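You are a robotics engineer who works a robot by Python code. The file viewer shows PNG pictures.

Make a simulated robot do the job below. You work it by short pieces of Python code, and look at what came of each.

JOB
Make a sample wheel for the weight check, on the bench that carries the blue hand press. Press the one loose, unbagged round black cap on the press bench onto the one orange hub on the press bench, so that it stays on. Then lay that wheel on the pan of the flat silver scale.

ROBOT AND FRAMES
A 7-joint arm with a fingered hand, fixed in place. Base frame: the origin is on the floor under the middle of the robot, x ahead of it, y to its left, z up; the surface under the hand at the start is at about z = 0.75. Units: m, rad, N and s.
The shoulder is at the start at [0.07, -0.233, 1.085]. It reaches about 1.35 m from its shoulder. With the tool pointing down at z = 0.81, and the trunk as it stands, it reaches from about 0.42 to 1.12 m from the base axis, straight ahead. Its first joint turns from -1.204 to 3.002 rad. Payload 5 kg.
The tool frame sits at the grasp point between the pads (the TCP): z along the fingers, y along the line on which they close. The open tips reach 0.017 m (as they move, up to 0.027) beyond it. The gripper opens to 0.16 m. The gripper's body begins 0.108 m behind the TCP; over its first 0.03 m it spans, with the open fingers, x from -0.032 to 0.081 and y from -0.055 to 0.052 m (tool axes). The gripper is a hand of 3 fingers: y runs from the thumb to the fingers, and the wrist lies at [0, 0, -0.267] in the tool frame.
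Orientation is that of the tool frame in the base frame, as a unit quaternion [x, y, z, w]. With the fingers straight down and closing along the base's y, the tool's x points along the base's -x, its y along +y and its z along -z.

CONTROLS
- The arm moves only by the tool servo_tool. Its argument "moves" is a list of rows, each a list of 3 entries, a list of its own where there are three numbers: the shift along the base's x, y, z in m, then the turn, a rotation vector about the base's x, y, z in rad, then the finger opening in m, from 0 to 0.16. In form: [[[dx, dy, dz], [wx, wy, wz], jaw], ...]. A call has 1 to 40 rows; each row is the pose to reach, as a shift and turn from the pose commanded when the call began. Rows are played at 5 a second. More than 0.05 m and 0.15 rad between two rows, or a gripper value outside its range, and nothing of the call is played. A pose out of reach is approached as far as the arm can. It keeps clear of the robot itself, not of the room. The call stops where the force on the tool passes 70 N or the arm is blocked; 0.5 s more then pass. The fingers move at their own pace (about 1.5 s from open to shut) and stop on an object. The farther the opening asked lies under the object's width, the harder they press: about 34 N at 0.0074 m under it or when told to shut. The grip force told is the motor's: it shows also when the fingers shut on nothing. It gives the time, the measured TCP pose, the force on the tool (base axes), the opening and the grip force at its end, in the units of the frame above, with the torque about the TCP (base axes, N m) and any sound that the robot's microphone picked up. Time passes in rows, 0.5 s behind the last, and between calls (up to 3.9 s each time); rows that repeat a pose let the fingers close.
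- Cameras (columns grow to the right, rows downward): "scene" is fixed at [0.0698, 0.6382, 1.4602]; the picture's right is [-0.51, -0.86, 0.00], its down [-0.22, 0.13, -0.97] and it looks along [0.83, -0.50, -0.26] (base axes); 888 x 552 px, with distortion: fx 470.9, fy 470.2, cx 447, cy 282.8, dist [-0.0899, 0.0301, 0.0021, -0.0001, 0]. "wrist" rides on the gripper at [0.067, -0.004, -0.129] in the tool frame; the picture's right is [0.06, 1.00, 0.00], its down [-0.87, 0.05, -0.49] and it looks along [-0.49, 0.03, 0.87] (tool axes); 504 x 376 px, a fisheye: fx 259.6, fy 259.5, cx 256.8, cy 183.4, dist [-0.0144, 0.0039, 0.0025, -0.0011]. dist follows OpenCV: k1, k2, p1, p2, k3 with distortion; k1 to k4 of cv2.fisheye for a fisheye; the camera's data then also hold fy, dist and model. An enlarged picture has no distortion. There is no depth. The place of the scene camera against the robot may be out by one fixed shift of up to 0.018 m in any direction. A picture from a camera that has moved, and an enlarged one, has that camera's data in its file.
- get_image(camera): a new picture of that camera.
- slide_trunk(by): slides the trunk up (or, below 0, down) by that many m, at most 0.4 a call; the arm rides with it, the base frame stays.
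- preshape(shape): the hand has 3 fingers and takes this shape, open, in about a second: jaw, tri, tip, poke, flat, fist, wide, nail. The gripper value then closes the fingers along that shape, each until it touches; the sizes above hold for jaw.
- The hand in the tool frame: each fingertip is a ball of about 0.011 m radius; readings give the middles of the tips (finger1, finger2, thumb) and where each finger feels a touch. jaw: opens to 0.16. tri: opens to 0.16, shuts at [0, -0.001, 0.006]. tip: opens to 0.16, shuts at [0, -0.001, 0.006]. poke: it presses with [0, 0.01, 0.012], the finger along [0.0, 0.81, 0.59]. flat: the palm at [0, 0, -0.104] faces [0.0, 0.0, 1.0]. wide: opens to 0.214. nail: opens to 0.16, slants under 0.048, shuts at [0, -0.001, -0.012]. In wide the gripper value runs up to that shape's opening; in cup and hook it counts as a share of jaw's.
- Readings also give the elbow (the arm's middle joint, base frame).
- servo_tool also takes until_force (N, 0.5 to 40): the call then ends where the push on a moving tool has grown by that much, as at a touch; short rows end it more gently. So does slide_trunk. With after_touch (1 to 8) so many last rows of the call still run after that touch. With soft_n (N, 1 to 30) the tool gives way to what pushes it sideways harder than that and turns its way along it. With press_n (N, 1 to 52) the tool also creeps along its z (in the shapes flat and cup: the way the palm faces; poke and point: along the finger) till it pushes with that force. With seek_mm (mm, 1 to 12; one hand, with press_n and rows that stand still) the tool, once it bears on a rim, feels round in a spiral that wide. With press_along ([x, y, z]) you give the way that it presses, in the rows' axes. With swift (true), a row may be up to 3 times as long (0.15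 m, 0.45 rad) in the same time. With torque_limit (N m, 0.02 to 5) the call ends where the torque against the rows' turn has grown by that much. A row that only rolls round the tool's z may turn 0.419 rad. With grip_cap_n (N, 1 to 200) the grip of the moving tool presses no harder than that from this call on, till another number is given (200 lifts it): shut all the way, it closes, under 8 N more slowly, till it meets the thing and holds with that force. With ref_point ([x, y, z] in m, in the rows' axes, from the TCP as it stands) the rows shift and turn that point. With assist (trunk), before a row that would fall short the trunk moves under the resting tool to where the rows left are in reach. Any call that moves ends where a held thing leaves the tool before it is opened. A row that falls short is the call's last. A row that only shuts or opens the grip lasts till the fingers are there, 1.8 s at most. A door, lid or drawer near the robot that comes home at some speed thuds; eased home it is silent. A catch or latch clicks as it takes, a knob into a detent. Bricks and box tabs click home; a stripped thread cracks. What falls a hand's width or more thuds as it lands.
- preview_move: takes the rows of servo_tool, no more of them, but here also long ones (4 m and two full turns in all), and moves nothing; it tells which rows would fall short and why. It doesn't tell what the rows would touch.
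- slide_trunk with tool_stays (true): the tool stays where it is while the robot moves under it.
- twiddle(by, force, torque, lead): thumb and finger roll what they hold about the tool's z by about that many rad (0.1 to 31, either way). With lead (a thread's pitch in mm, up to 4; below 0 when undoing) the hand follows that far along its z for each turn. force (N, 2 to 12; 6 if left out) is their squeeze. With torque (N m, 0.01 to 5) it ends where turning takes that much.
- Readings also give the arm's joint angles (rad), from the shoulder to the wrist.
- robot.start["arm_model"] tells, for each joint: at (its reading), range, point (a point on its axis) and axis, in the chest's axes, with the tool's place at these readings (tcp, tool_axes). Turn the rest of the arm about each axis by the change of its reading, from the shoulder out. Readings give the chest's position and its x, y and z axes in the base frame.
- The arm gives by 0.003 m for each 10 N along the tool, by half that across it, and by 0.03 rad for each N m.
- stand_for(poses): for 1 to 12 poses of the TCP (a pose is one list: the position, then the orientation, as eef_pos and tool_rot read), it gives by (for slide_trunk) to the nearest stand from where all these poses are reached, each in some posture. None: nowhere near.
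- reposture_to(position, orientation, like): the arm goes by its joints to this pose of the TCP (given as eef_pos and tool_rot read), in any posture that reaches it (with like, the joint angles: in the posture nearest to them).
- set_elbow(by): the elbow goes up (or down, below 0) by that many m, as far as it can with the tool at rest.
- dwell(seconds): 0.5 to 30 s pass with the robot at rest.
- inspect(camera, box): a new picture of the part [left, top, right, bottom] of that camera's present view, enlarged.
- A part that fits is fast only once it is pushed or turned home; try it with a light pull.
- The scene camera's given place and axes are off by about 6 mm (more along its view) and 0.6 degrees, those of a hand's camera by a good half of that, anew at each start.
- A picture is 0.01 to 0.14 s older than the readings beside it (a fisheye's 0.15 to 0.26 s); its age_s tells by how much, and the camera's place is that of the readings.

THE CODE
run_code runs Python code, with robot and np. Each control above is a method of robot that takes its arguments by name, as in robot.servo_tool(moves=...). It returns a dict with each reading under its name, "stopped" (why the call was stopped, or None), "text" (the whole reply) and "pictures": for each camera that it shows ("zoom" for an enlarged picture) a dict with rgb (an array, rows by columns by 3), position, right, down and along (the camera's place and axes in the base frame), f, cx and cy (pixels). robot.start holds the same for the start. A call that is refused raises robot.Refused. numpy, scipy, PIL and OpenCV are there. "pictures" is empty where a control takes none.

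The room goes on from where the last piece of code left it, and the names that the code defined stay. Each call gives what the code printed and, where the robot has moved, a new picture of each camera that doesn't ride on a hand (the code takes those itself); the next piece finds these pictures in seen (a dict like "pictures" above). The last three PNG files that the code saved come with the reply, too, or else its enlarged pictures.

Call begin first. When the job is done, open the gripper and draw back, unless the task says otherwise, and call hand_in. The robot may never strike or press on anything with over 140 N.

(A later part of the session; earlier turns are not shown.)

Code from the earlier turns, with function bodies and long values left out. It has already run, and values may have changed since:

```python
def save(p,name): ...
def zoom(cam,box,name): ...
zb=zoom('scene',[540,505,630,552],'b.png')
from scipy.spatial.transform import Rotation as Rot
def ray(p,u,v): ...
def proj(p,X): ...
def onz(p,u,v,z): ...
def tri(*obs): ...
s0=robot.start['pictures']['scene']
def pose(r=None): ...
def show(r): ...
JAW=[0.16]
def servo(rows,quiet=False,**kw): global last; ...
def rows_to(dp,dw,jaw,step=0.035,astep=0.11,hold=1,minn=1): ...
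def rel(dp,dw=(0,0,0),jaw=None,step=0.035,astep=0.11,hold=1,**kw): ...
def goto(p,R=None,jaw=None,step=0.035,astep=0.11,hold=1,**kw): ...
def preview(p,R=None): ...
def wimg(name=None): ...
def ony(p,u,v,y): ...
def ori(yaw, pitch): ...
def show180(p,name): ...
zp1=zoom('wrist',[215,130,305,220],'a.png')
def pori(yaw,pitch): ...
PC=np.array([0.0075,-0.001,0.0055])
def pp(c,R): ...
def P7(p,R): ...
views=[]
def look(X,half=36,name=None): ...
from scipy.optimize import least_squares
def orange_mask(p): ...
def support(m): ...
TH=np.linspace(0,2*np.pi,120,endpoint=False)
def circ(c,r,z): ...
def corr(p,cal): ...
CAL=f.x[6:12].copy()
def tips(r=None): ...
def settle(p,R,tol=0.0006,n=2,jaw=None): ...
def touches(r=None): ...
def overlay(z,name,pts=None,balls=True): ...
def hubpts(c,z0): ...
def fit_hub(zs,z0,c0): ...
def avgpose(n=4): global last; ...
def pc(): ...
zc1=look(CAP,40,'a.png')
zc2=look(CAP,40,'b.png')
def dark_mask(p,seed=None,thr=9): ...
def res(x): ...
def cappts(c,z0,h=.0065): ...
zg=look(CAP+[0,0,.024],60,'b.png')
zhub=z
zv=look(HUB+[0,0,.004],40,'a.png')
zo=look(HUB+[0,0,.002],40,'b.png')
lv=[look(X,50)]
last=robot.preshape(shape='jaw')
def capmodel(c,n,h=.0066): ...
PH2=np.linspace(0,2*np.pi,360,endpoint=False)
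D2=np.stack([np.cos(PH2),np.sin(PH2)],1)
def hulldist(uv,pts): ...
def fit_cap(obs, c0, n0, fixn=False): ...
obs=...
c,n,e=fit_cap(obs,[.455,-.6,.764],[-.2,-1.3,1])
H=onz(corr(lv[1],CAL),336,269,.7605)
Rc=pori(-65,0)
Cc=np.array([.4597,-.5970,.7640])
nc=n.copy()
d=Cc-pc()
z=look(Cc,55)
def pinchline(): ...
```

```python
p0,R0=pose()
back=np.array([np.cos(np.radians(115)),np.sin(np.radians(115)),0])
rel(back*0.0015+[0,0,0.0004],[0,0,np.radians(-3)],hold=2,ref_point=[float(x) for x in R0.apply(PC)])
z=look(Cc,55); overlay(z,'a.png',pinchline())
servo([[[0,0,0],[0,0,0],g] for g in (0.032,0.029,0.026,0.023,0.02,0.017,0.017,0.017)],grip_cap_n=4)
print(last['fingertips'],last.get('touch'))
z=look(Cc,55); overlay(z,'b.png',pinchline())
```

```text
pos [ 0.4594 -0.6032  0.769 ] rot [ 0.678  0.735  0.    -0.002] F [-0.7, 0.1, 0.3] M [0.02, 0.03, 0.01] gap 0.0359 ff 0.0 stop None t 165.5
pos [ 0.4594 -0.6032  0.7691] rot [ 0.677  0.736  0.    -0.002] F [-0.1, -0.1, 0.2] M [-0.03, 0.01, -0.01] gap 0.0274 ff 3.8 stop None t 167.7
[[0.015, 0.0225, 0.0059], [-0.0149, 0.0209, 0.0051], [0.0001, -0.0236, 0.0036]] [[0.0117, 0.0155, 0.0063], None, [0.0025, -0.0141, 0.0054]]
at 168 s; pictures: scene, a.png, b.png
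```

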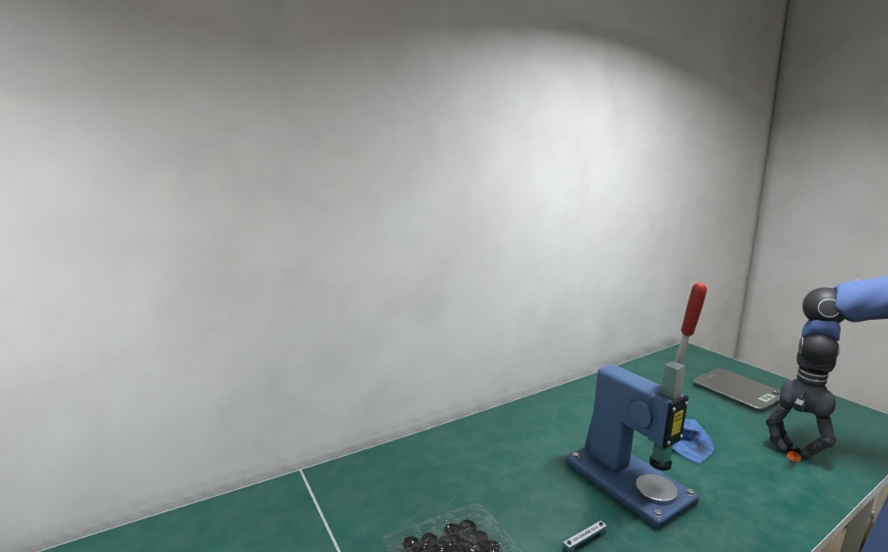

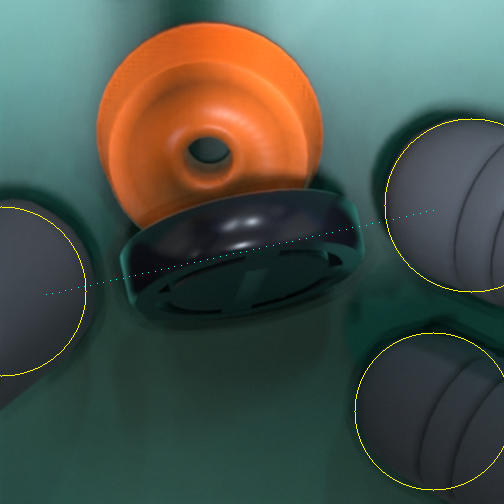

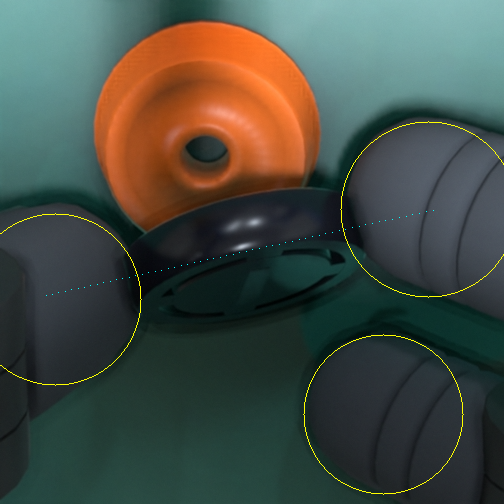

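```python
rel(-back*0.006+[0,0,0.008],step=0.002,hold=0)
rel([0,0,0.035],step=0.008,hold=2)
print(last['fingertips'],last.get('touch'))
z=look(pc(),55); overlay(z,'a.png',pinchline())
Rp=pori(0,48)
goto(pp([0.44,-0.60,0.82],Rp),Rp,astep=0.08,hold=3)
print(last['fingertips'],last.get('touch'))
zw1=look(pc(),50,'b.png')
u,v=proj(s0,pc())[0]
zs1=zoom('scene',[u-25,v-17,u+25,v+14],'c.png');
```

```text
pos [ 0.4625 -0.6091  0.7776] rot [ 0.677  0.736  0.    -0.002] F [1.3, -0.8, 0.2] M [0.01, -0.01, 0.02] gap 0.0274 ff 4.6 stop None t 169.0
pos [ 0.4622 -0.6064  0.8129] rot [ 0.677  0.736  0.    -0.002] F [-0.6, -0.1, -0.4] M [-0.01, -0.01, 0.06] gap 0.0274 ff 3.6 stop None t 170.8
[[0.015, 0.0225, 0.0059], [-0.0149, 0.0209, 0.0051], [0.0001, -0.0236, 0.0036]] [[0.0121, 0.0151, 0.0058], None, [0.0037, -0.0145, 0.0058]]
pos [ 0.4412 -0.6028  0.8297] rot [0.14  0.901 0.063 0.405] F [0.1, 0.2, -1.0] M [0.01, -0.02, 0.0] gap 0.0271 ff 4.0 stop None t 175.1
[[0.015, 0.0225, 0.0059], [-0.0149, 0.0209, 0.0051], [0.0001, -0.0236, 0.0036]] [[0.0126, 0.0147, 0.0059], None, [0.0024, -0.0139, 0.0063]]
at 175 s; pictures: scene, a.png, b.png, c.png
```

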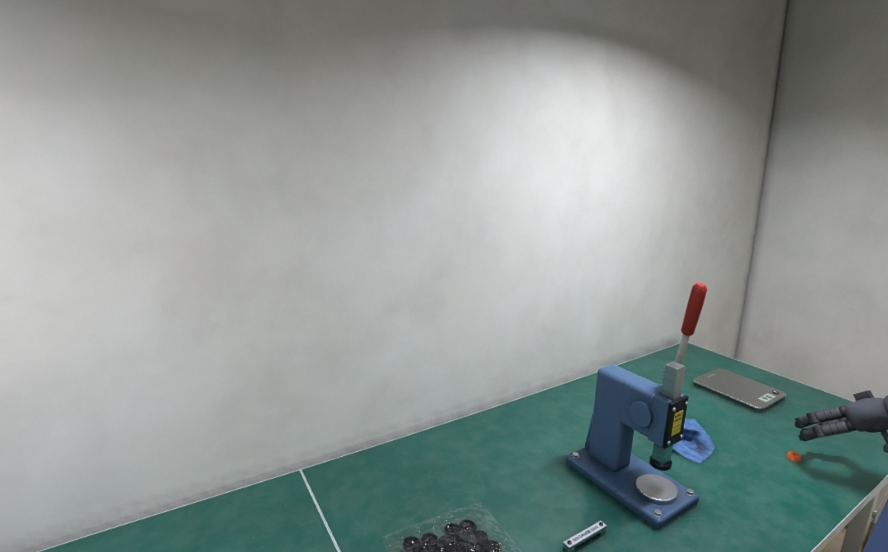

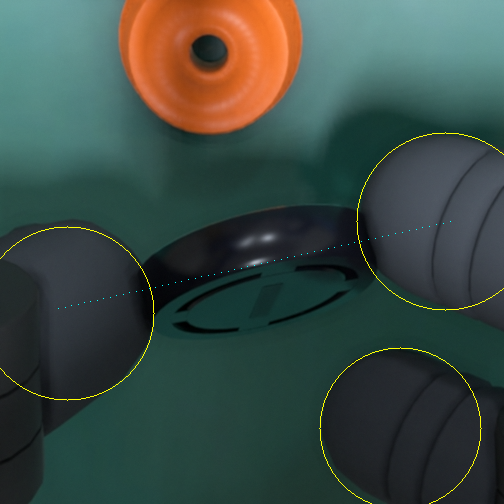

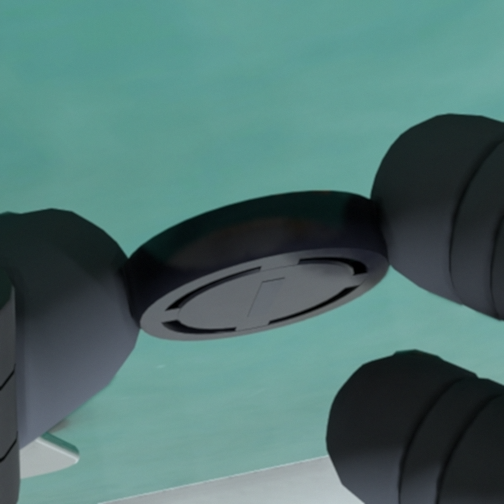

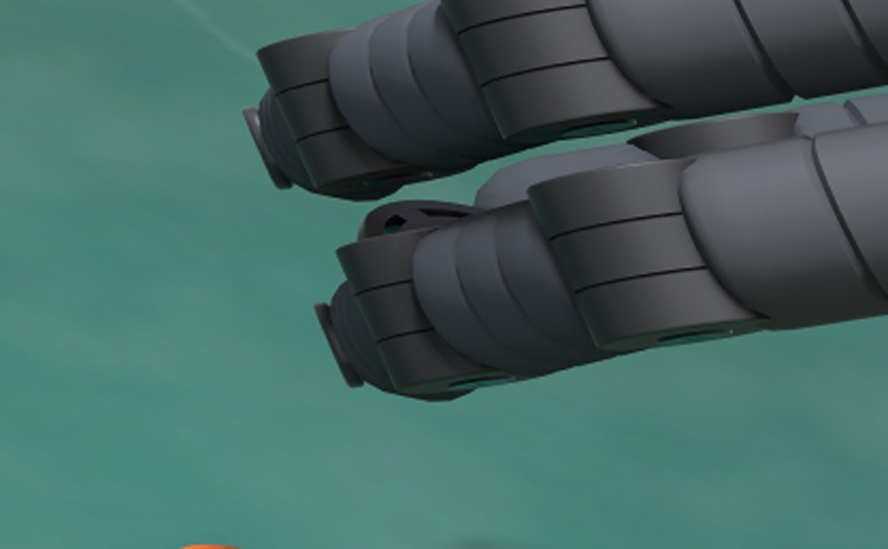

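```python
def fit_cap_hand(z,pts,lg,top=None,w=0.002):
    q=corr(z,CAL); p,R=z['tcp']; c0=p+R.apply(PC)
    def res(x):
        n=np.array([x[3],x[4],1.]); n/=np.linalg.norm(n); M=capmodel(x[:3],n); out=[hulldist(proj(q,M),pts),2*(proj(q,x[:3]+n*.0033)[0]-lg),(x[:3]-c0)/w]
        if top: out.append(hulldist(proj(q,M[-120:]),top))
        return np.concatenate(out)
    f=least_squares(res,np.r_[c0,0,0],x_scale=[.001]*3+[.05]*2)
    n=np.array([f.x[3],f.x[4],1.]); n/=np.linalg.norm(n)
    return f.x[:3],n,np.sqrt((f.fun**2).mean()),R.inv().apply(f.x[:3]-p)
c,n,e,ct=fit_cap_hand(zw1,[(230,205),(320,190),(160,237),(205,340),(300,318),(360,293),(131,256),(376,201)],(267,297),[(140,322),(388,258),(260,257),(330,248),(190,282)])
print(c,n,e,ct,pc()); overlay(zw1,'a.png',capmodel(c,n))
zh_=look([.455,-.586,.756],40,'b.png'); print(fit_hub([zh_],.75,[.455,-.586]))
```

```text
[ 0.4415 -0.6006  0.8209] [0.0147 0.0726 0.9973] 1.9183696323845274 [0.0067 0.0001 0.0061] [ 0.4404 -0.6015  0.8205]
(array([ 0.4532, -0.5865]), np.float64(1.4148026881182743))
at 175 s; pictures: a.png, b.png
```

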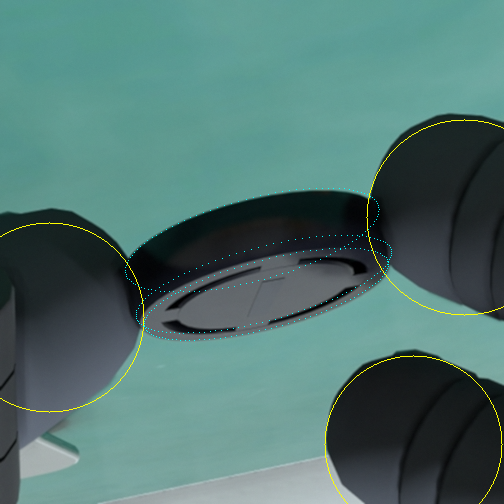

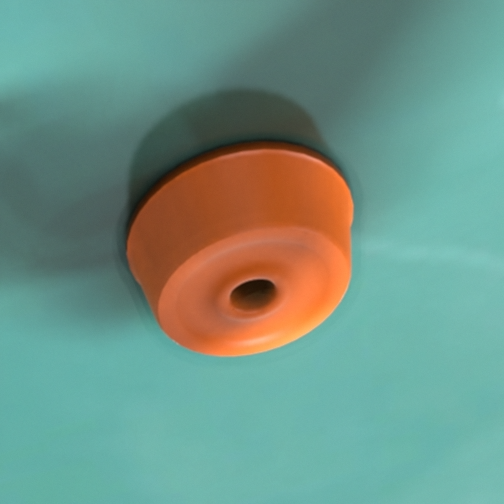

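```python
CT=ct.copy()
def capc(): p,R=pose(); return p+R.apply(CT)
HUB=np.array([.4535,-.5864,.756])
d=np.array([HUB[0],HUB[1],0.779])-capc()
rel(d,[np.radians(2.5),-0.01,0],step=0.012,hold=3,ref_point=[float(x) for x in pose()[1].apply(CT)])
z=look((HUB+capc())/2,50,'b.png'); print(capc(),tips())
overlay(z,'a.png',np.vstack([hubpts(HUB,.75),capmodel(capc(),np.array([0,0.03,1.]))]),False)
u,v=proj(s0,pc())[0]
zs1=zoom('scene',[u-25,v-14,u+25,v+17],'c.png');
```

```text
pos [ 0.4508 -0.5895  0.7869] rot [0.148 0.898 0.082 0.406] F [-0.1, 0.2, -1.5] M [-0.02, 0.03, 0.01] gap 0.0271 ff 4.6 stop None t 176.6
[ 0.4512 -0.587   0.7782] [[ 0.4503 -0.5631  0.7785]
 [ 0.4681 -0.5746  0.7996]
 [ 0.4487 -0.6116  0.7782]]
at 177 s; pictures: scene, b.png, a.png, c.png
```

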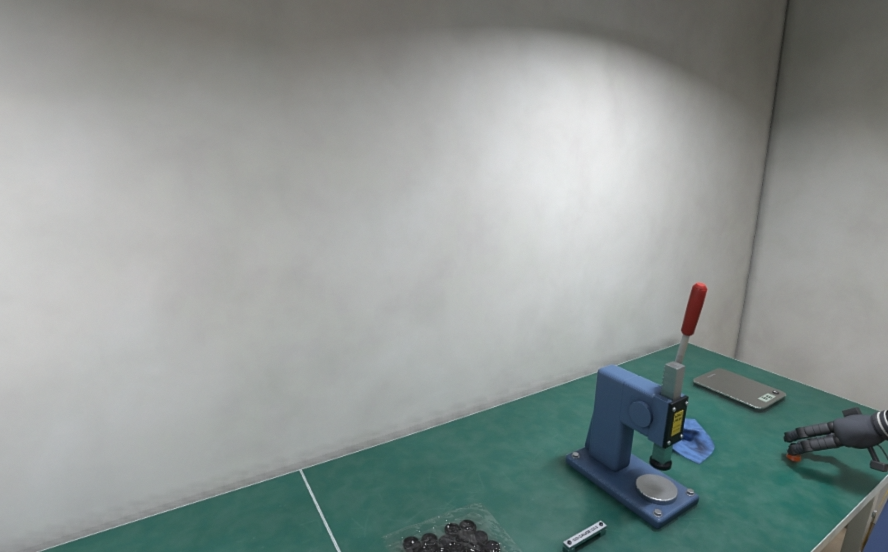

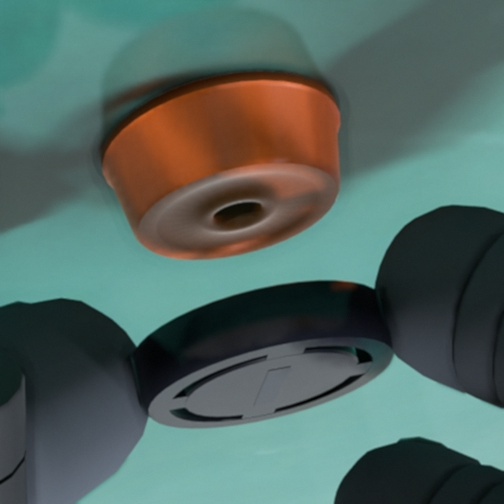

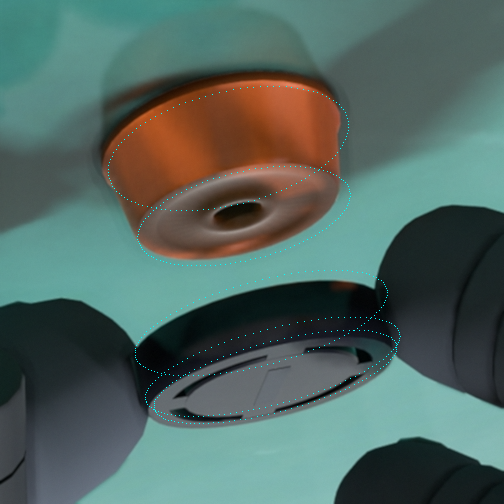

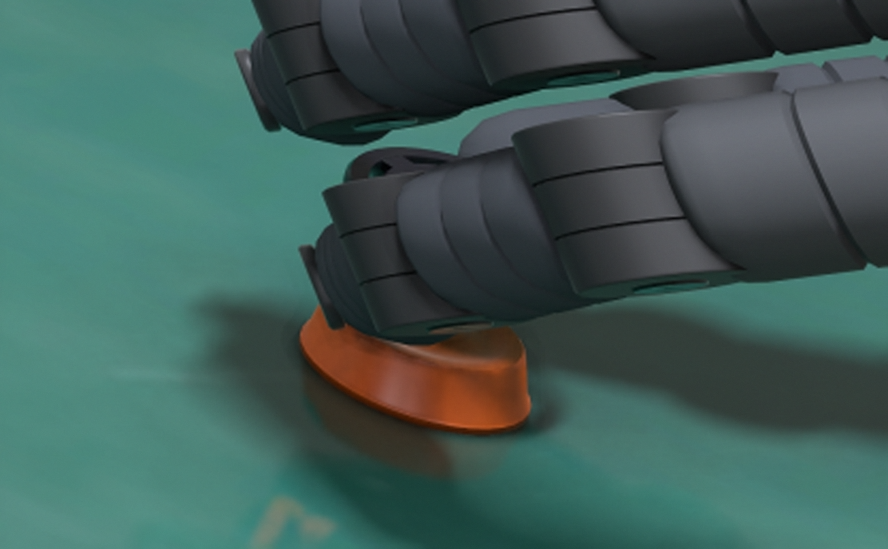

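```python
allv=views+lv+[zc1,zc2,zhub,zw1,zh_,z,zv,zo,zg]
def camR(p): return Rot.from_matrix(np.stack([p['right'],p['down'],p['along']],1))
offs=np.array([v['tcp'][1].inv().apply(v['position']-v['tcp'][0]) for v in allv]); print(offs.mean(0),offs.std(0))
Rct=Rot.concatenate([v['tcp'][1].inv()*camR(v) for v in allv]); RCT=Rct.mean(); print((Rct*RCT.inv()).as_rotvec().std(0))
OFF=offs.mean(0)
def toolpose(p):
    R=camR(p)*RCT.inv(); return p['position']-R.apply(OFF),R
print(toolpose(z)[0]-z['tcp'][0],toolpose(zw1)[0]-zw1['tcp'][0])
def azs(p,pts): return np.array([np.arctan2(*ray(p,u,v)[1][1::-1]) for u,v in pts])
def lateral(p,left,r,c):
    D=np.linalg.norm((np.array(c)[:2]-p['position'][:2])); return (azs(p,left).max()-np.arcsin(r/D))*D
def lateral_r(p,right,r,c):
    D=np.linalg.norm((np.array(c)[:2]-p['position'][:2])); return (azs(p,right).min()+np.arcsin(r/D))*D
print('hub',lateral(zs1,[(300,338),(302,328),(305,319)],.0149,HUB),lateral_r(zs1,[(531,408),(528,421)],.0149,HUB),'cap',lateral(zs1,[(343,180),(346,168),(350,158)],.015,HUB))
def fit_hub_pts(z,pts,hole,z0,c0):
    q=corr(z,CAL)
    def res(x):
        out=[hulldist(proj(q,hubpts(x,x[2])),pts),[(x[2]-z0)/0.0007]]
        if hole is not None: out.append(proj(q,[x[0],x[1],x[2]+.0102])[0]-hole)
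        return np.concatenate(out)
    f=least_squares(res,np.r_[c0[:2],z0],x_scale=.001); return f.x,np.sqrt((f.fun**2).mean())
print(fit_hub_pts(z,[(103,172),(341,118),(260,79),(170,99),(190,259),(290,236),(339,195),(138,243)],(238,213),.75,HUB))
z['tcp']=toolpose(z)
print(fit_cap_hand(z,[(230,297),(330,281),(160,330),(215,428),(310,404),(365,380),(135,350),(376,290)],(271,387),[(148,411),(393,350),(260,348),(340,338),(195,372)]))
```

```text
[ 0.0669 -0.0043 -0.1297] [0.0007 0.001  0.0007]
[0.0015 0.0014 0.0014]
[ 0.0014 -0.0007 -0.0005] [-0.0002 -0.0002 -0.0007]
hub -1.629693138545147 -1.6301787182518082 cap -1.630673664319474
(array([ 0.4543, -0.5871,  0.7486]), np.float64(1.3423705007857387))
(array([ 0.4528, -0.5878,  0.7784]), array([0.0055, 0.0301, 0.9995]), np.float64(1.7978939024241316), array([0.0061, 0.0002, 0.0057]))
at 177 s; pictures: none, as the robot has not moved
```

```python
rel([0.0009,0.0007,-0.007],step=0.004,hold=1)
rel([0,0,-0.012],step=0.001,hold=0,until_force=2)
print(capc(),tips(),touches())
z=look(HUB+[0,0,.004],45,'a.png')
u,v=proj(s0,pc())[0]
zs1=zoom('scene',[u-25,v-14,u+25,v+17],'c.png');
```

```text
pos [ 0.4539 -0.5894  0.7789] rot [0.147 0.898 0.083 0.406] F [0.1, -0.4, -0.4] M [0.01, -0.01, 0.02] gap 0.0271 ff 3.8 stop None t 177.4
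pos [ 0.4536 -0.5885  0.7741] rot [0.147 0.898 0.082 0.407] F [0.4, 0.1, 2.2] M [-0.07, -0.03, 0.0] gap 0.0268 ff 3.9 stop stopped in row 8: the force on the tool changed by as much as was asked; the commanded pose now lies on the row's line, as far along as the tool got t 179.5
[ 0.454  -0.586   0.7654] [[ 0.4533 -0.5608  0.7662]
 [ 0.4709 -0.5736  0.7869]
 [ 0.4516 -0.6106  0.7654]] [array([ 0.4538, -0.5701,  0.7652]), None, array([ 0.4556, -0.6072,  0.7565])]
at 180 s; pictures: scene, a.png, c.png
```

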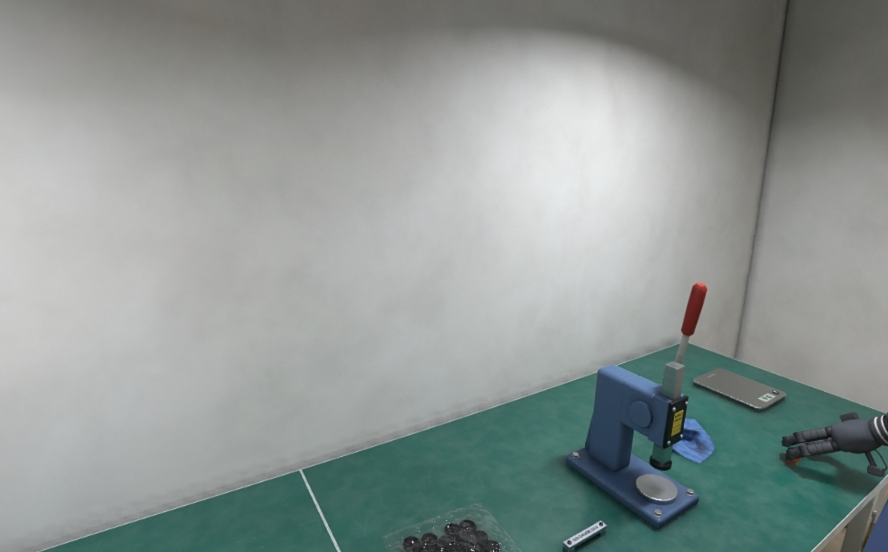

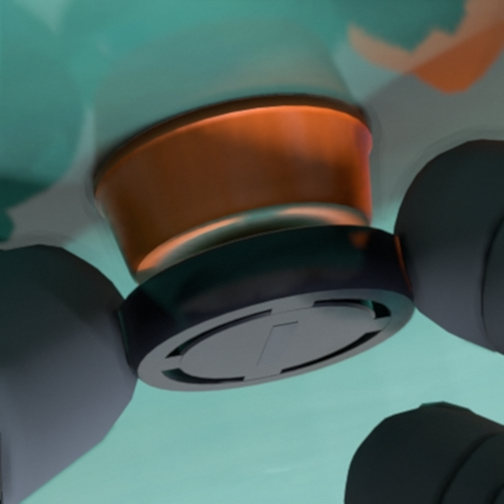

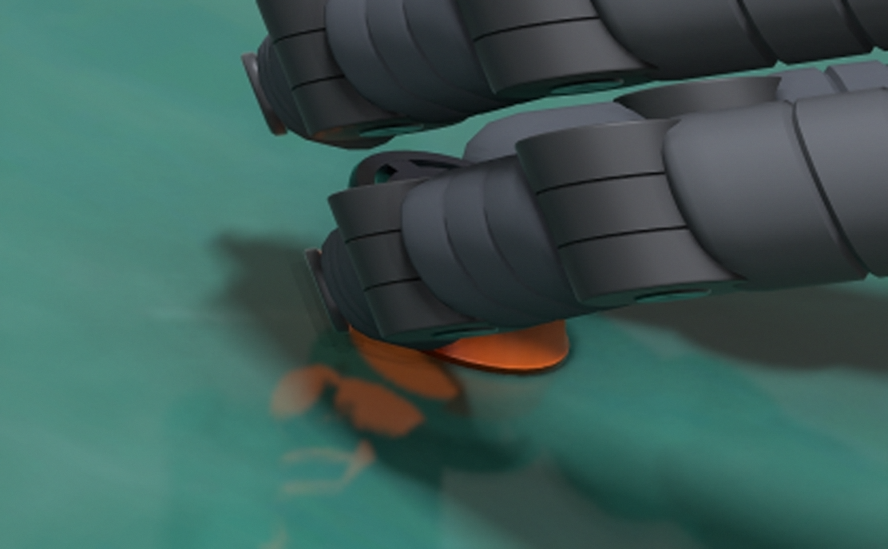

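```python
z['tcp']=toolpose(z)
h,e=fit_hub_pts(z,[(94,193),(373,141),(280,104),(170,128),(135,278),(371,222),(115,240)],None,.75,HUB); print(h,e)
c,n,e,ct=fit_cap_hand(z,[(230,243),(330,225),(160,272),(205,391),(320,363),(380,336),(120,305),(397,238)],(278,347),[(137,374),(414,305),(270,301),(350,290),(190,332)]); print(c,n,e,ct); print(h-c)
print('hub',lateral_r(zs1,[(569,342),(568,352),(567,330)],.0149,HUB),'cap',lateral(zs1,[(349,187),(351,173),(356,163)],.015,HUB))
```

```text
[ 0.4557 -0.586   0.7469] 2.1162543275566925
[ 0.454  -0.5858  0.7653] [0.0164 0.0379 0.9991] 2.1055661046336764 [0.0066 0.0002 0.0045]
[ 0.0017 -0.0002 -0.0185]
hub -1.6301264079989093 cap -1.628424524172304
at 180 s; pictures: none, as the robot has not moved
```

```python
rel([0,0,0.0005],hold=1,quiet=True)
rel([-0.0011,0,0],hold=2)
zs1=zoom('scene',[u-25,v-14,u+25,v+17],'c.png');
servo([[[0,0,0.0003*i],[0,0,0],g] for i,g in enumerate((0.031,0.031,0.035,0.035))])
z=look(HUB+[0,0,.004],45,'a.png')
rel([0,0,0.03],step=0.008,hold=2)
zs2=zoom('scene',[u-25,v-14,u+25,v+17],'b.png');
```

```text
pos [ 0.452  -0.5885  0.7746] rot [0.147 0.898 0.082 0.406] F [-0.3, 0.2, 1.4] M [-0.01, -0.02, -0.01] gap 0.0259 ff 2.7 stop None t 180.8
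pos [ 0.452  -0.5876  0.7748] rot [0.147 0.898 0.082 0.406] F [0.2, 0.8, 3.6] M [-0.12, 0.01, -0.04] gap 0.0354 ff 0.0 stop None t 182.7
pos [ 0.4518 -0.5883  0.8057] rot [0.148 0.898 0.082 0.406] F [-0.9, 0.2, 0.1] M [0.0, -0.01, 0.05] gap 0.035 ff 0.0 stop None t 184.0
at 184 s; pictures: scene, c.png, a.png, b.png
```

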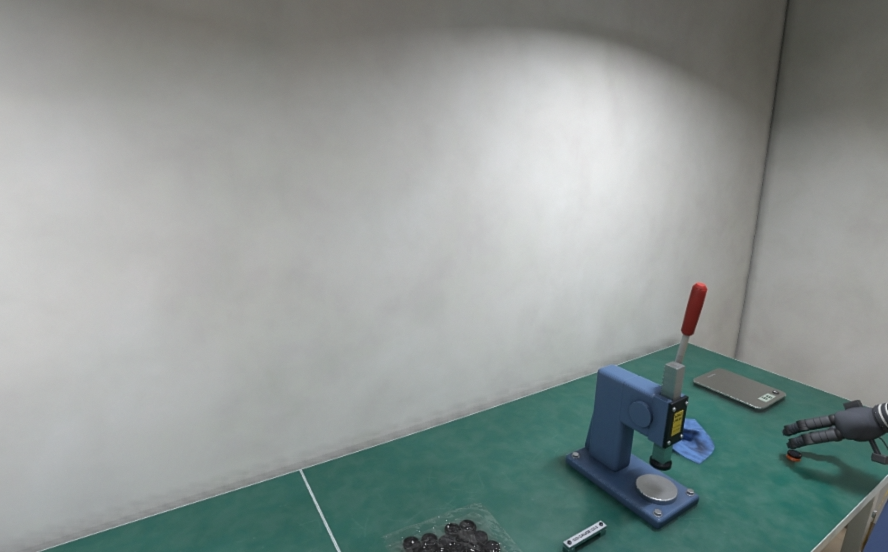

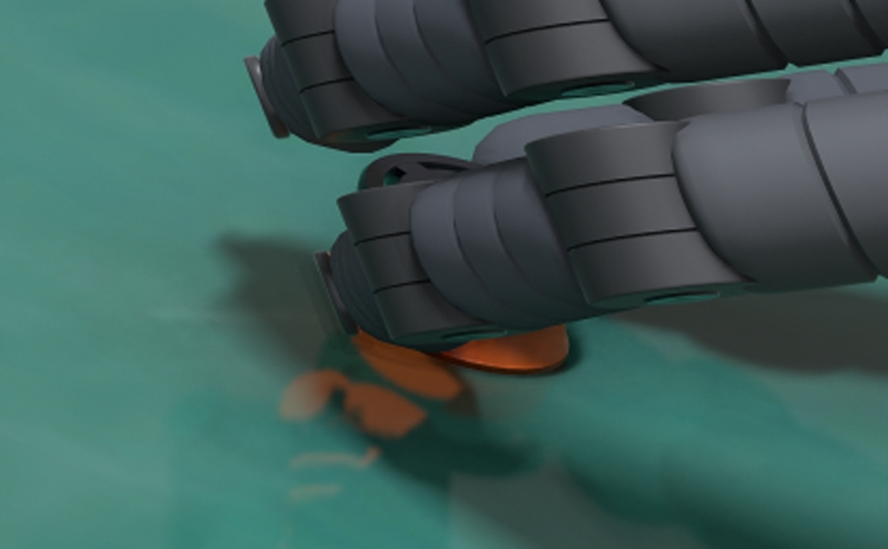

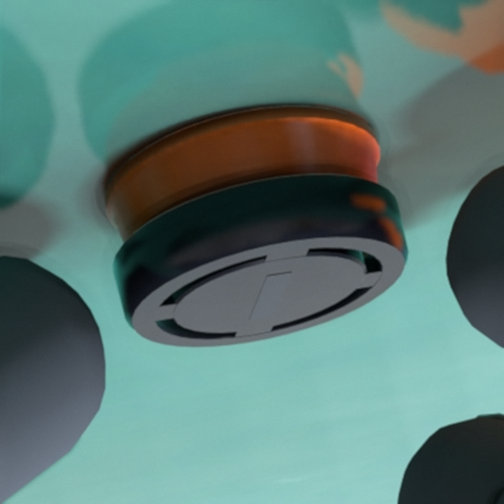

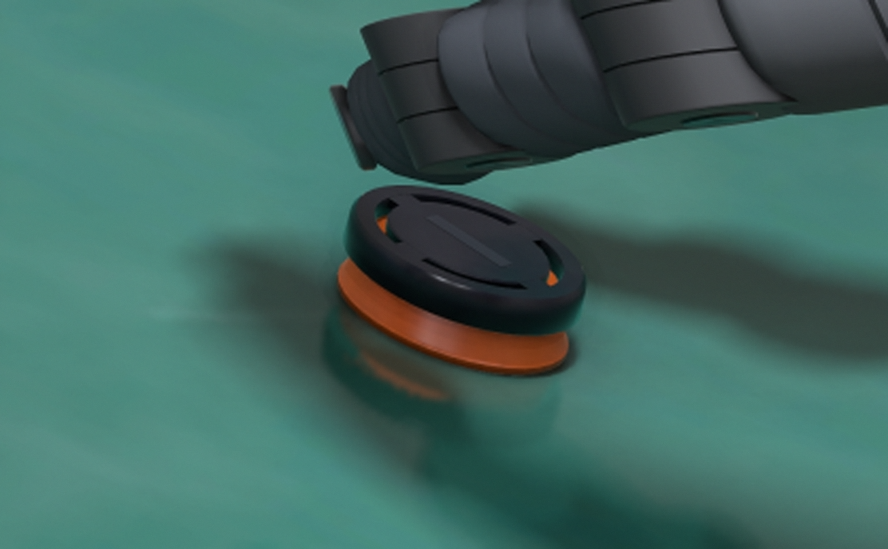

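```python
z['tcp']=toolpose(z)
def fit_stack(p,hubp,capp,logo,z0,c0,usecal=True):
    q=corr(p,CAL) if usecal else p
    def res(x):
        n=np.array([x[4],x[5],1.]); n/=np.linalg.norm(n); c=np.array([x[0],x[1],x[2]+x[3]-.0033])
        return np.concatenate([hulldist(proj(q,hubpts(x,x[2])),hubp),hulldist(proj(q,capmodel(c,n)),capp),2*(proj(q,c+n*.0033)[0]-logo),[(x[2]-z0)/0.0005]])
    f=least_squares(res,np.r_[c0[:2],z0,.014,0,0],x_scale=[.001]*4+[.05]*2); return f.x,np.sqrt((f.fun**2).mean())
print(fit_stack(zs2,[(337,280),(569,348),(520,374),(440,364),(370,327)],[(346,230),(400,185),(470,197),(540,229),(586,285),(568,325)],(469,241),.75,HUB,False))
print(fit_stack(z,[(104,198),(381,152),(290,112),(180,136)],[(114,270),(406,255),(200,347),(320,322),(380,293),(132,325)],(271,296),.75,HUB))
rel([0,0,0.07],quiet=True)
goto([0.44,-0.56,0.88],ori(108,0),hold=1)
last=robot.preshape(shape='poke'); print(last['text'])
u,v=proj(s0,pose()[0]+[0,0,0.05])[0]
zoom('scene',[u-55,v-42,min(888,u+55),v+38],'a.png');
```

```text
(array([ 0.4508, -0.5902,  0.7505,  0.0164, -0.0253,  0.004 ]), np.float64(2.2118036277987376))
(array([ 0.4526, -0.5851,  0.7493,  0.0147,  0.0017,  0.0318]), np.float64(0.7200416137759078))
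pos [ 0.4388 -0.5602  0.8799] rot [ 0.808 -0.589 -0.003  0.002] F [0.4, -0.9, -0.2] M [0.04, -0.01, -0.01] gap 0.0351 ff 0.1 stop None t 189.9
time_s: 191.5
eef_pos: [0.4387, -0.5602, 0.8797]
tool_rot: [0.808, -0.589, -0.003, 0.002]
wrist_force: [0.4, 0.0, 0.4]
moment: [0.02, -0.02, 0.01]
finger_gap: 0.0
finger_force: 0.1
shape: poke
fingertips: [[0.0153, 0.0233, -0.0193], [-0.0149, 0.023, -0.0191], [0.0002, 0.0301, -0.0158]]
joint angles: [0.188, 1.632, -0.408, 2.269, -1.37, -0.094, -1.21]
elbow: [0.1019, -0.793, 1.3341]
trunk travel left (down, up): [-0.7, 0.24]
chest position: [0.0018, -0.0079, 1.31]
chest axes: [[1.0, 0.0, -0.0019], [0.0, 1.0, 0.0061], [0.0019, -0.0061, 1.0]]
at 191 s; pictures: scene, a.png
```

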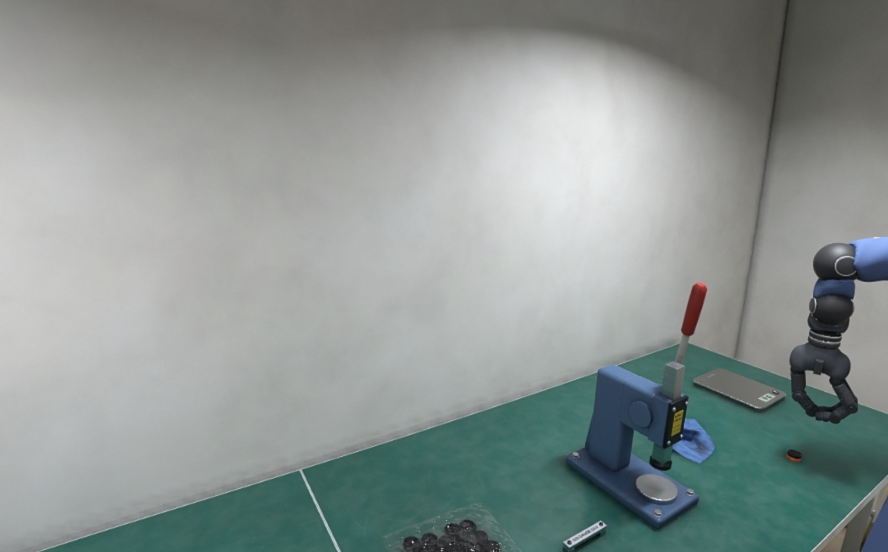

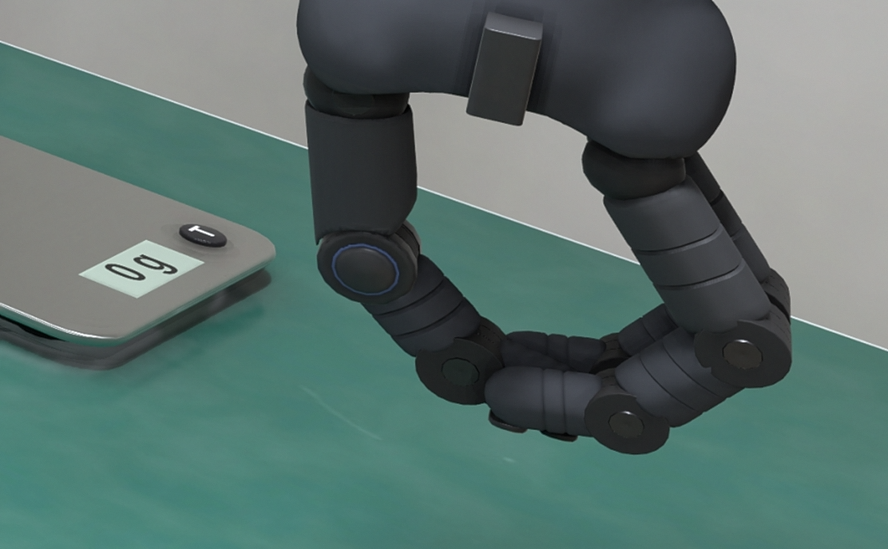

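```python
last=robot.dwell(seconds=1); print(last['fingertips'])
last=robot.preshape(shape='jaw'); print(last['fingertips']); JAW[0]=0.16
servo([[[0,0,0],[0,0,0],0.16]]*2,grip_cap_n=200)
last=robot.preshape(shape='poke'); print(last['fingertips'],last['finger_gap'])
last=robot.dwell(seconds=1); print(last['fingertips'],last['finger_gap'])
zoom('scene',[u-55,v-42,min(888,u+55),v+38],'a.png');
```

```text
[[0.0148, 0.024, -0.0214], [-0.0148, 0.0228, -0.0225], [0.0, 0.0293, -0.018]]
[[0.0153, 0.0876, 0.0065], [-0.015, 0.0853, 0.0087], [-0.0006, -0.0862, 0.0068]]
pos [ 0.4387 -0.5603  0.8796] rot [ 0.808 -0.589 -0.003  0.002] F [0.0, 0.9, -0.1] M [-0.05, -0.01, 0.0] gap 0.1601 ff 0.1 stop None t 193.9
[[0.0148, 0.0231, -0.0196], [-0.0149, 0.0228, -0.02], [-0.0005, 0.0299, -0.0173]] 0.0001
[[0.0152, 0.0226, -0.0218], [-0.0156, 0.0228, -0.0202], [-0.0004, 0.0297, -0.0181]] 0.0001
at 197 s; pictures: scene, a.png
```

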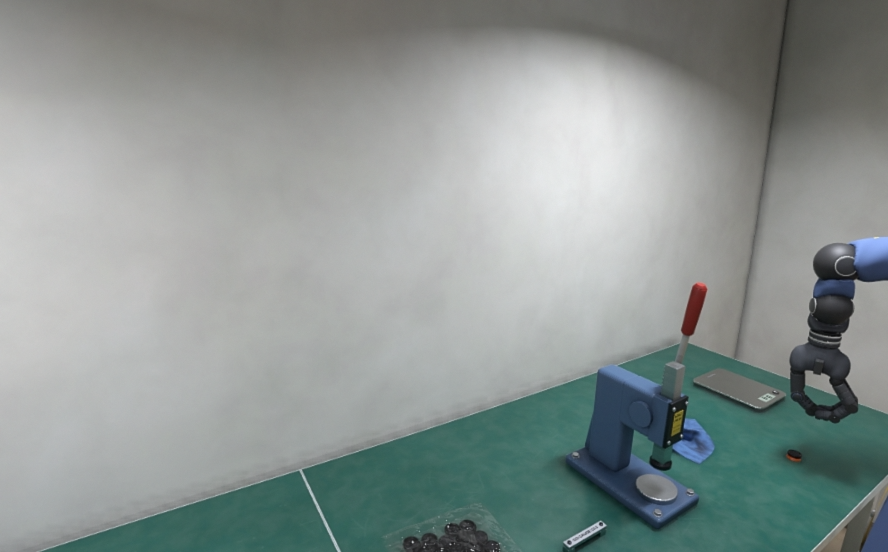

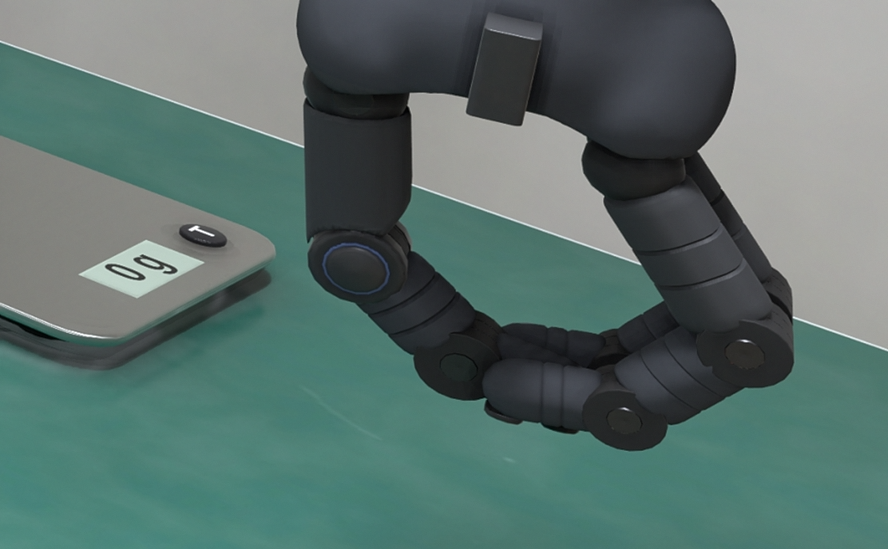

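```python
last=robot.preshape(shape='nail'); JAW[0]=0.16
rel([0,0,0],jaw=0.06,hold=4,quiet=True)
goto([0.4530,-0.5860,0.81],ori(90,0),hold=3)
zt=look([.453,-.586,.76],40,'a.png')
rel([0,0,0],jaw=0.002,hold=4); print(last['fingertips'])
```

```text
pos [ 0.4511 -0.585   0.8102] rot [ 0.708 -0.706  0.002 -0.001] F [-0.3, -0.8, -0.6] M [-0.03, 0.01, -0.02] gap 0.0592 ff 0.0 stop None t 201.7
pos [ 0.4511 -0.5851  0.8101] rot [ 0.708 -0.706  0.002 -0.001] F [-0.3, 0.4, 0.6] M [-0.01, 0.02, 0.03] gap 0.0002 ff 33.8 stop None t 205.4
[[0.0144, 0.0023, -0.0132], [-0.0147, 0.0028, -0.0131], [-0.0002, -0.0061, -0.0154]]
at 205 s; pictures: scene, a.png
```

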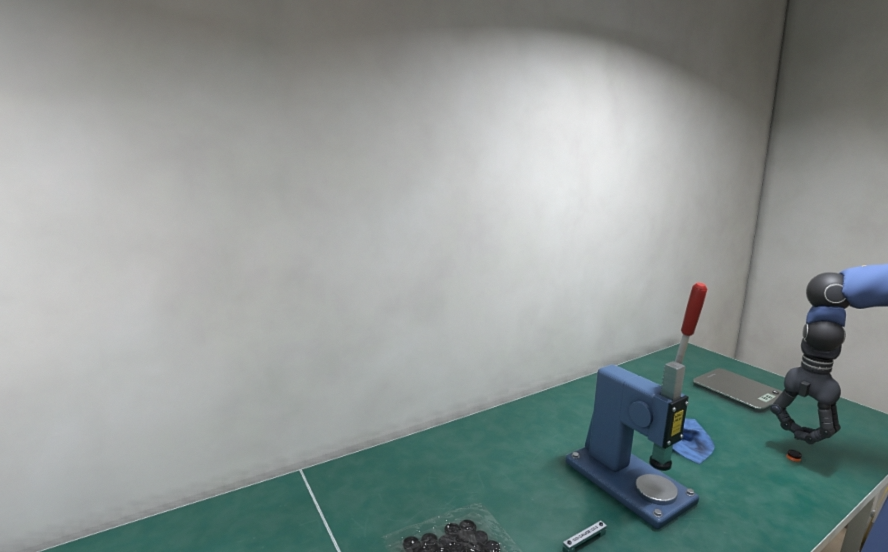

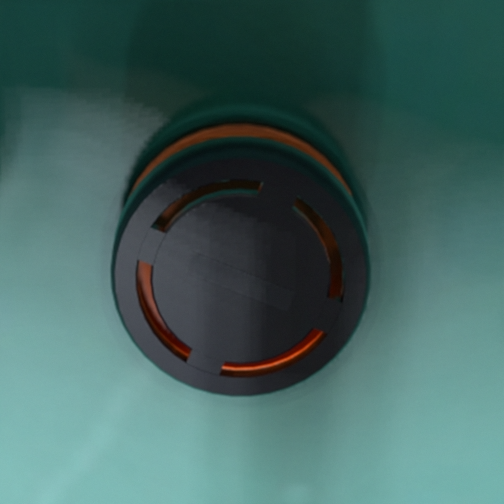

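```python
zt['tcp']=toolpose(zt)
S=onz(corr(zt,CAL),240,280,.765); print(S,zt['tcp'][0])
d=S-zt['tcp'][0]
rel([d[0],d[1],d[2]+0.006],step=0.012,hold=1)
rel([0,0,-0.014],step=0.001,hold=0,until_force=2.5)
print(last.get('touch'))
for F in (10,22,35):
    servo([[[0,0,0],[0,0,0],JAW[0]]]*8,press_n=F); print(F,last['fingertips'],last.get('touch'),[l for l in last['text'].split('\n') if 'sound' in l or 'click' in l])
u,v=proj(s0,[.453,-.586,.76])[0]
zoom('scene',[u-25,v-17,u+25,v+14],'b.png');
rel([0,0,0.008],step=0.002,hold=1)
rel([0,0,0.05],step=0.02,hold=2)
zs3=zoom('scene',[u-25,v-17,u+25,v+14],'c.png');
```

```text
[ 0.4541 -0.5858  0.765 ] [ 0.4515 -0.5846  0.8087]
pos [ 0.4563 -0.5873  0.7712] rot [ 0.708 -0.706  0.001  0.   ] F [-0.3, -0.1, -0.2] M [0.01, -0.03, 0.0] gap 0.0002 ff 34.3 stop None t 208.9
pos [ 0.4547 -0.5868  0.7617] rot [ 0.708 -0.706  0.001  0.   ] F [0.3, 0.0, -0.1] M [0.0, -0.02, -0.03] gap 0.0002 ff 33.5 stop stopped in row 12: the force on the tool changed by as much as was asked; the commanded pose now lies on the row's line, as far along as the tool got t 211.9
None
pos [ 0.4543 -0.5852  0.7583] rot [ 0.709 -0.705  0.002 -0.001] F [-1.3, 0.9, 11.1] M [0.05, 0.0, -0.02] gap 0.0002 ff 34.3 stop None t 213.7
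10 [[0.0156, 0.0035, -0.0148], [-0.0156, 0.003, -0.0149], [0.0006, -0.0052, -0.0171]] None []
pos [ 0.4549 -0.5865  0.7586] rot [ 0.709 -0.705  0.002 -0.001] F [-2.4, 3.6, 20.4] M [0.04, 0.05, 0.01] gap 0.0002 ff 34.1 stop None t 215.5
22 [[0.0144, 0.0016, -0.0161], [-0.0152, 0.0017, -0.0156], [0.0006, -0.0052, -0.0171]] None []
pos [ 0.4564 -0.5854  0.7582] rot [ 0.709 -0.705  0.002 -0.002] F [-1.8, 0.9, 33.8] M [0.04, 0.03, 0.01] gap 0.0002 ff 33.4 stop None t 217.3
35 [[0.0144, 0.0016, -0.0161], [-0.0156, 0.0022, -0.0177], [0.0001, -0.004, -0.018]] None []
pos [ 0.455  -0.5868  0.7583] rot [ 0.709 -0.705  0.002  0.   ] F [1.3, 0.7, 15.3] M [0.01, 0.05, -0.01] gap 0.0002 ff 34.1 stop None t 218.7
pos [ 0.4559 -0.5855  0.8022] rot [ 0.709 -0.705  0.002  0.   ] F [0.2, 0.3, 0.2] M [-0.03, 0.01, 0.0] gap 0.0002 ff 33.2 stop None t 220.2
at 220 s; pictures: scene, b.png, c.png
```

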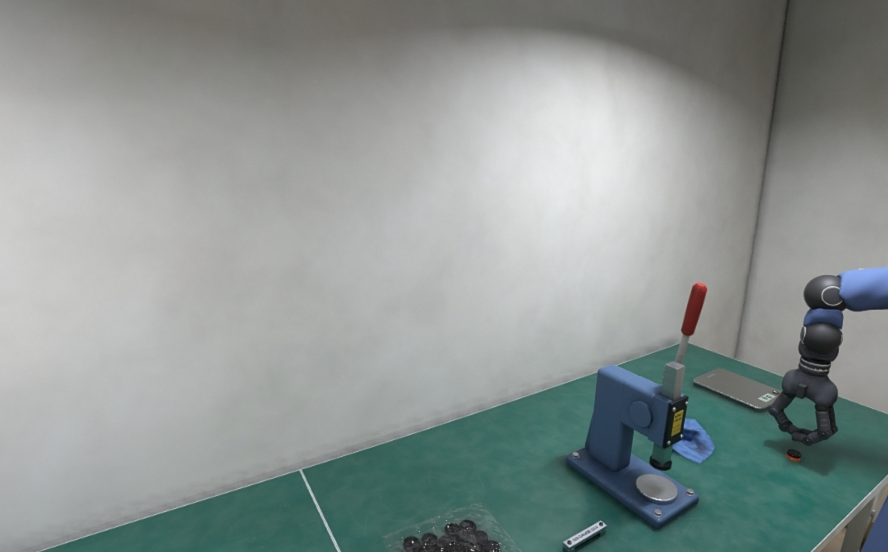

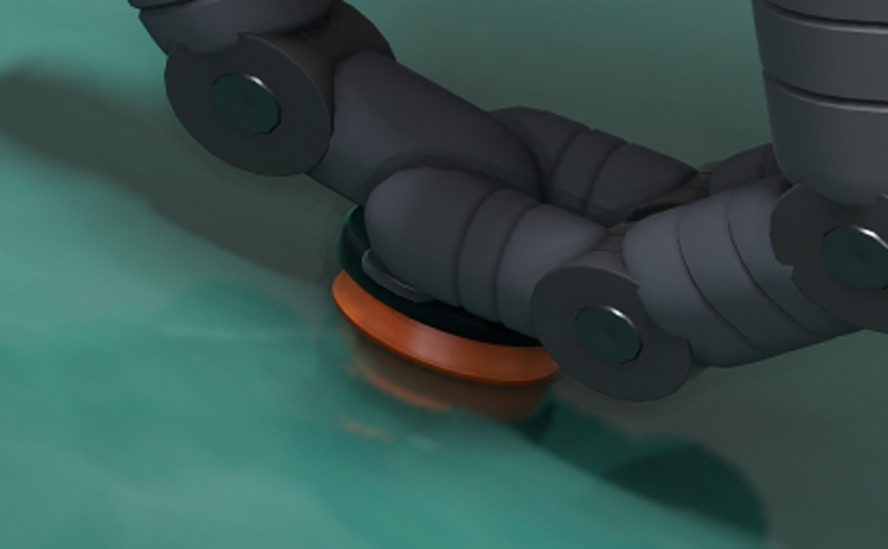

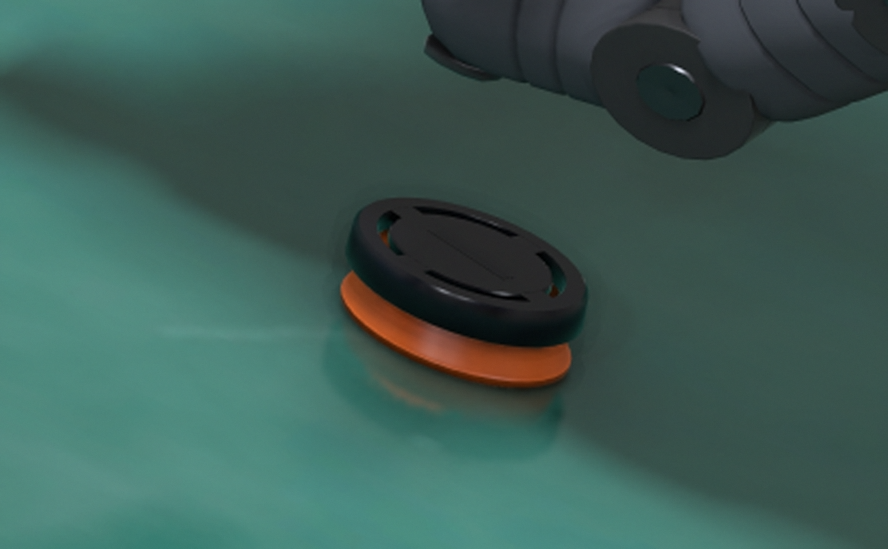

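```python
for uv in [(230,402),(288,459),(652,247),(592,197)]: print(onz(zb,*uv,.77))
print(tri((zb,290,400),(zp1,400,433)),tri((zb,594,226),(zp1,364,369)))
print(tri((zb,652,247),(zp1,378,353)),tri((zb,592,197),(zp1,343,357)))
for h in (45,60,-45):
    R=pori(h,45); print(h,robot.stand_for(poses=[P7(pp([.55,.04,.775],R),R),P7(pp([.55,.04,.83],R),R)])['text'])
R=pori(0,45); print(robot.stand_for(poses=[P7(pp([.549,-.169,.80],R),R),P7(pp([.47,-.169,.82],R),R)])['text'])
print(last['trunk travel left (down, up)'])
```

```text
[0.5574 0.0938 0.77  ]
[0.5419 0.094  0.77  ]
[ 0.542  -0.0075  0.77  ]
[ 0.5574 -0.0076  0.77  ]
(array([0.55  , 0.0872, 0.7755]), [0.0017, 0.0017]) (array([0.55  , 0.0025, 0.7755]), [0.0016, 0.0016])
(array([ 0.542 , -0.006 ,  0.7723]), [0.0013, 0.0013]) (array([ 0.5576, -0.006 ,  0.7725]), [0.0016, 0.0016])
45 by: 0.0
60 by: 0.0
-45 by: -0.5
by: 0.1
[-0.7, 0.24]
at 222 s; pictures: scene
```

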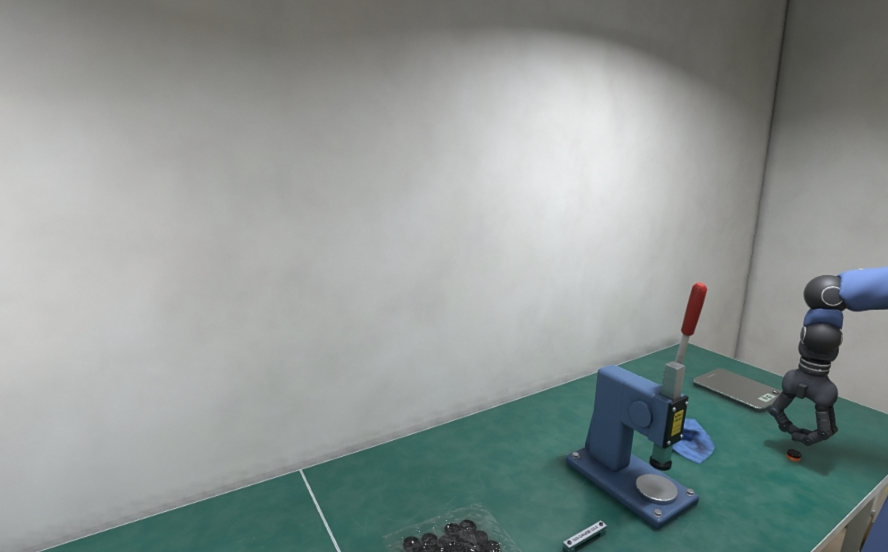

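```python
rel([0,0,0.03],jaw=0.05,hold=3,quiet=True)
last=robot.preshape(shape='jaw'); JAW[0]=0.16
S=np.array([.4540,-.5858,.765])
Rp=Rot.from_euler('x',1.5,degrees=True)*pori(0,46)
goto(pp(S+[0,0,.07],Rp),ori(45,20),jaw=0.04,hold=0,quiet=True)
goto(pp(S+[0,0,.03],Rp),Rp,jaw=0.036,hold=3)
z=look(S,50,'a.png'); z['tcp']=toolpose(z); print(z['tcp'][0]+z['tcp'][1].apply(PC),pc())
```

```text
pos [ 0.4529 -0.5855  0.8033] rot [0.147 0.908 0.074 0.384] F [0.5, -0.1, 0.4] M [-0.02, -0.03, -0.01] gap 0.0363 ff 0.1 stop None t 231.3
[ 0.4542 -0.5858  0.7942] [ 0.4517 -0.5839  0.7942]
at 231 s; pictures: scene, a.png
```

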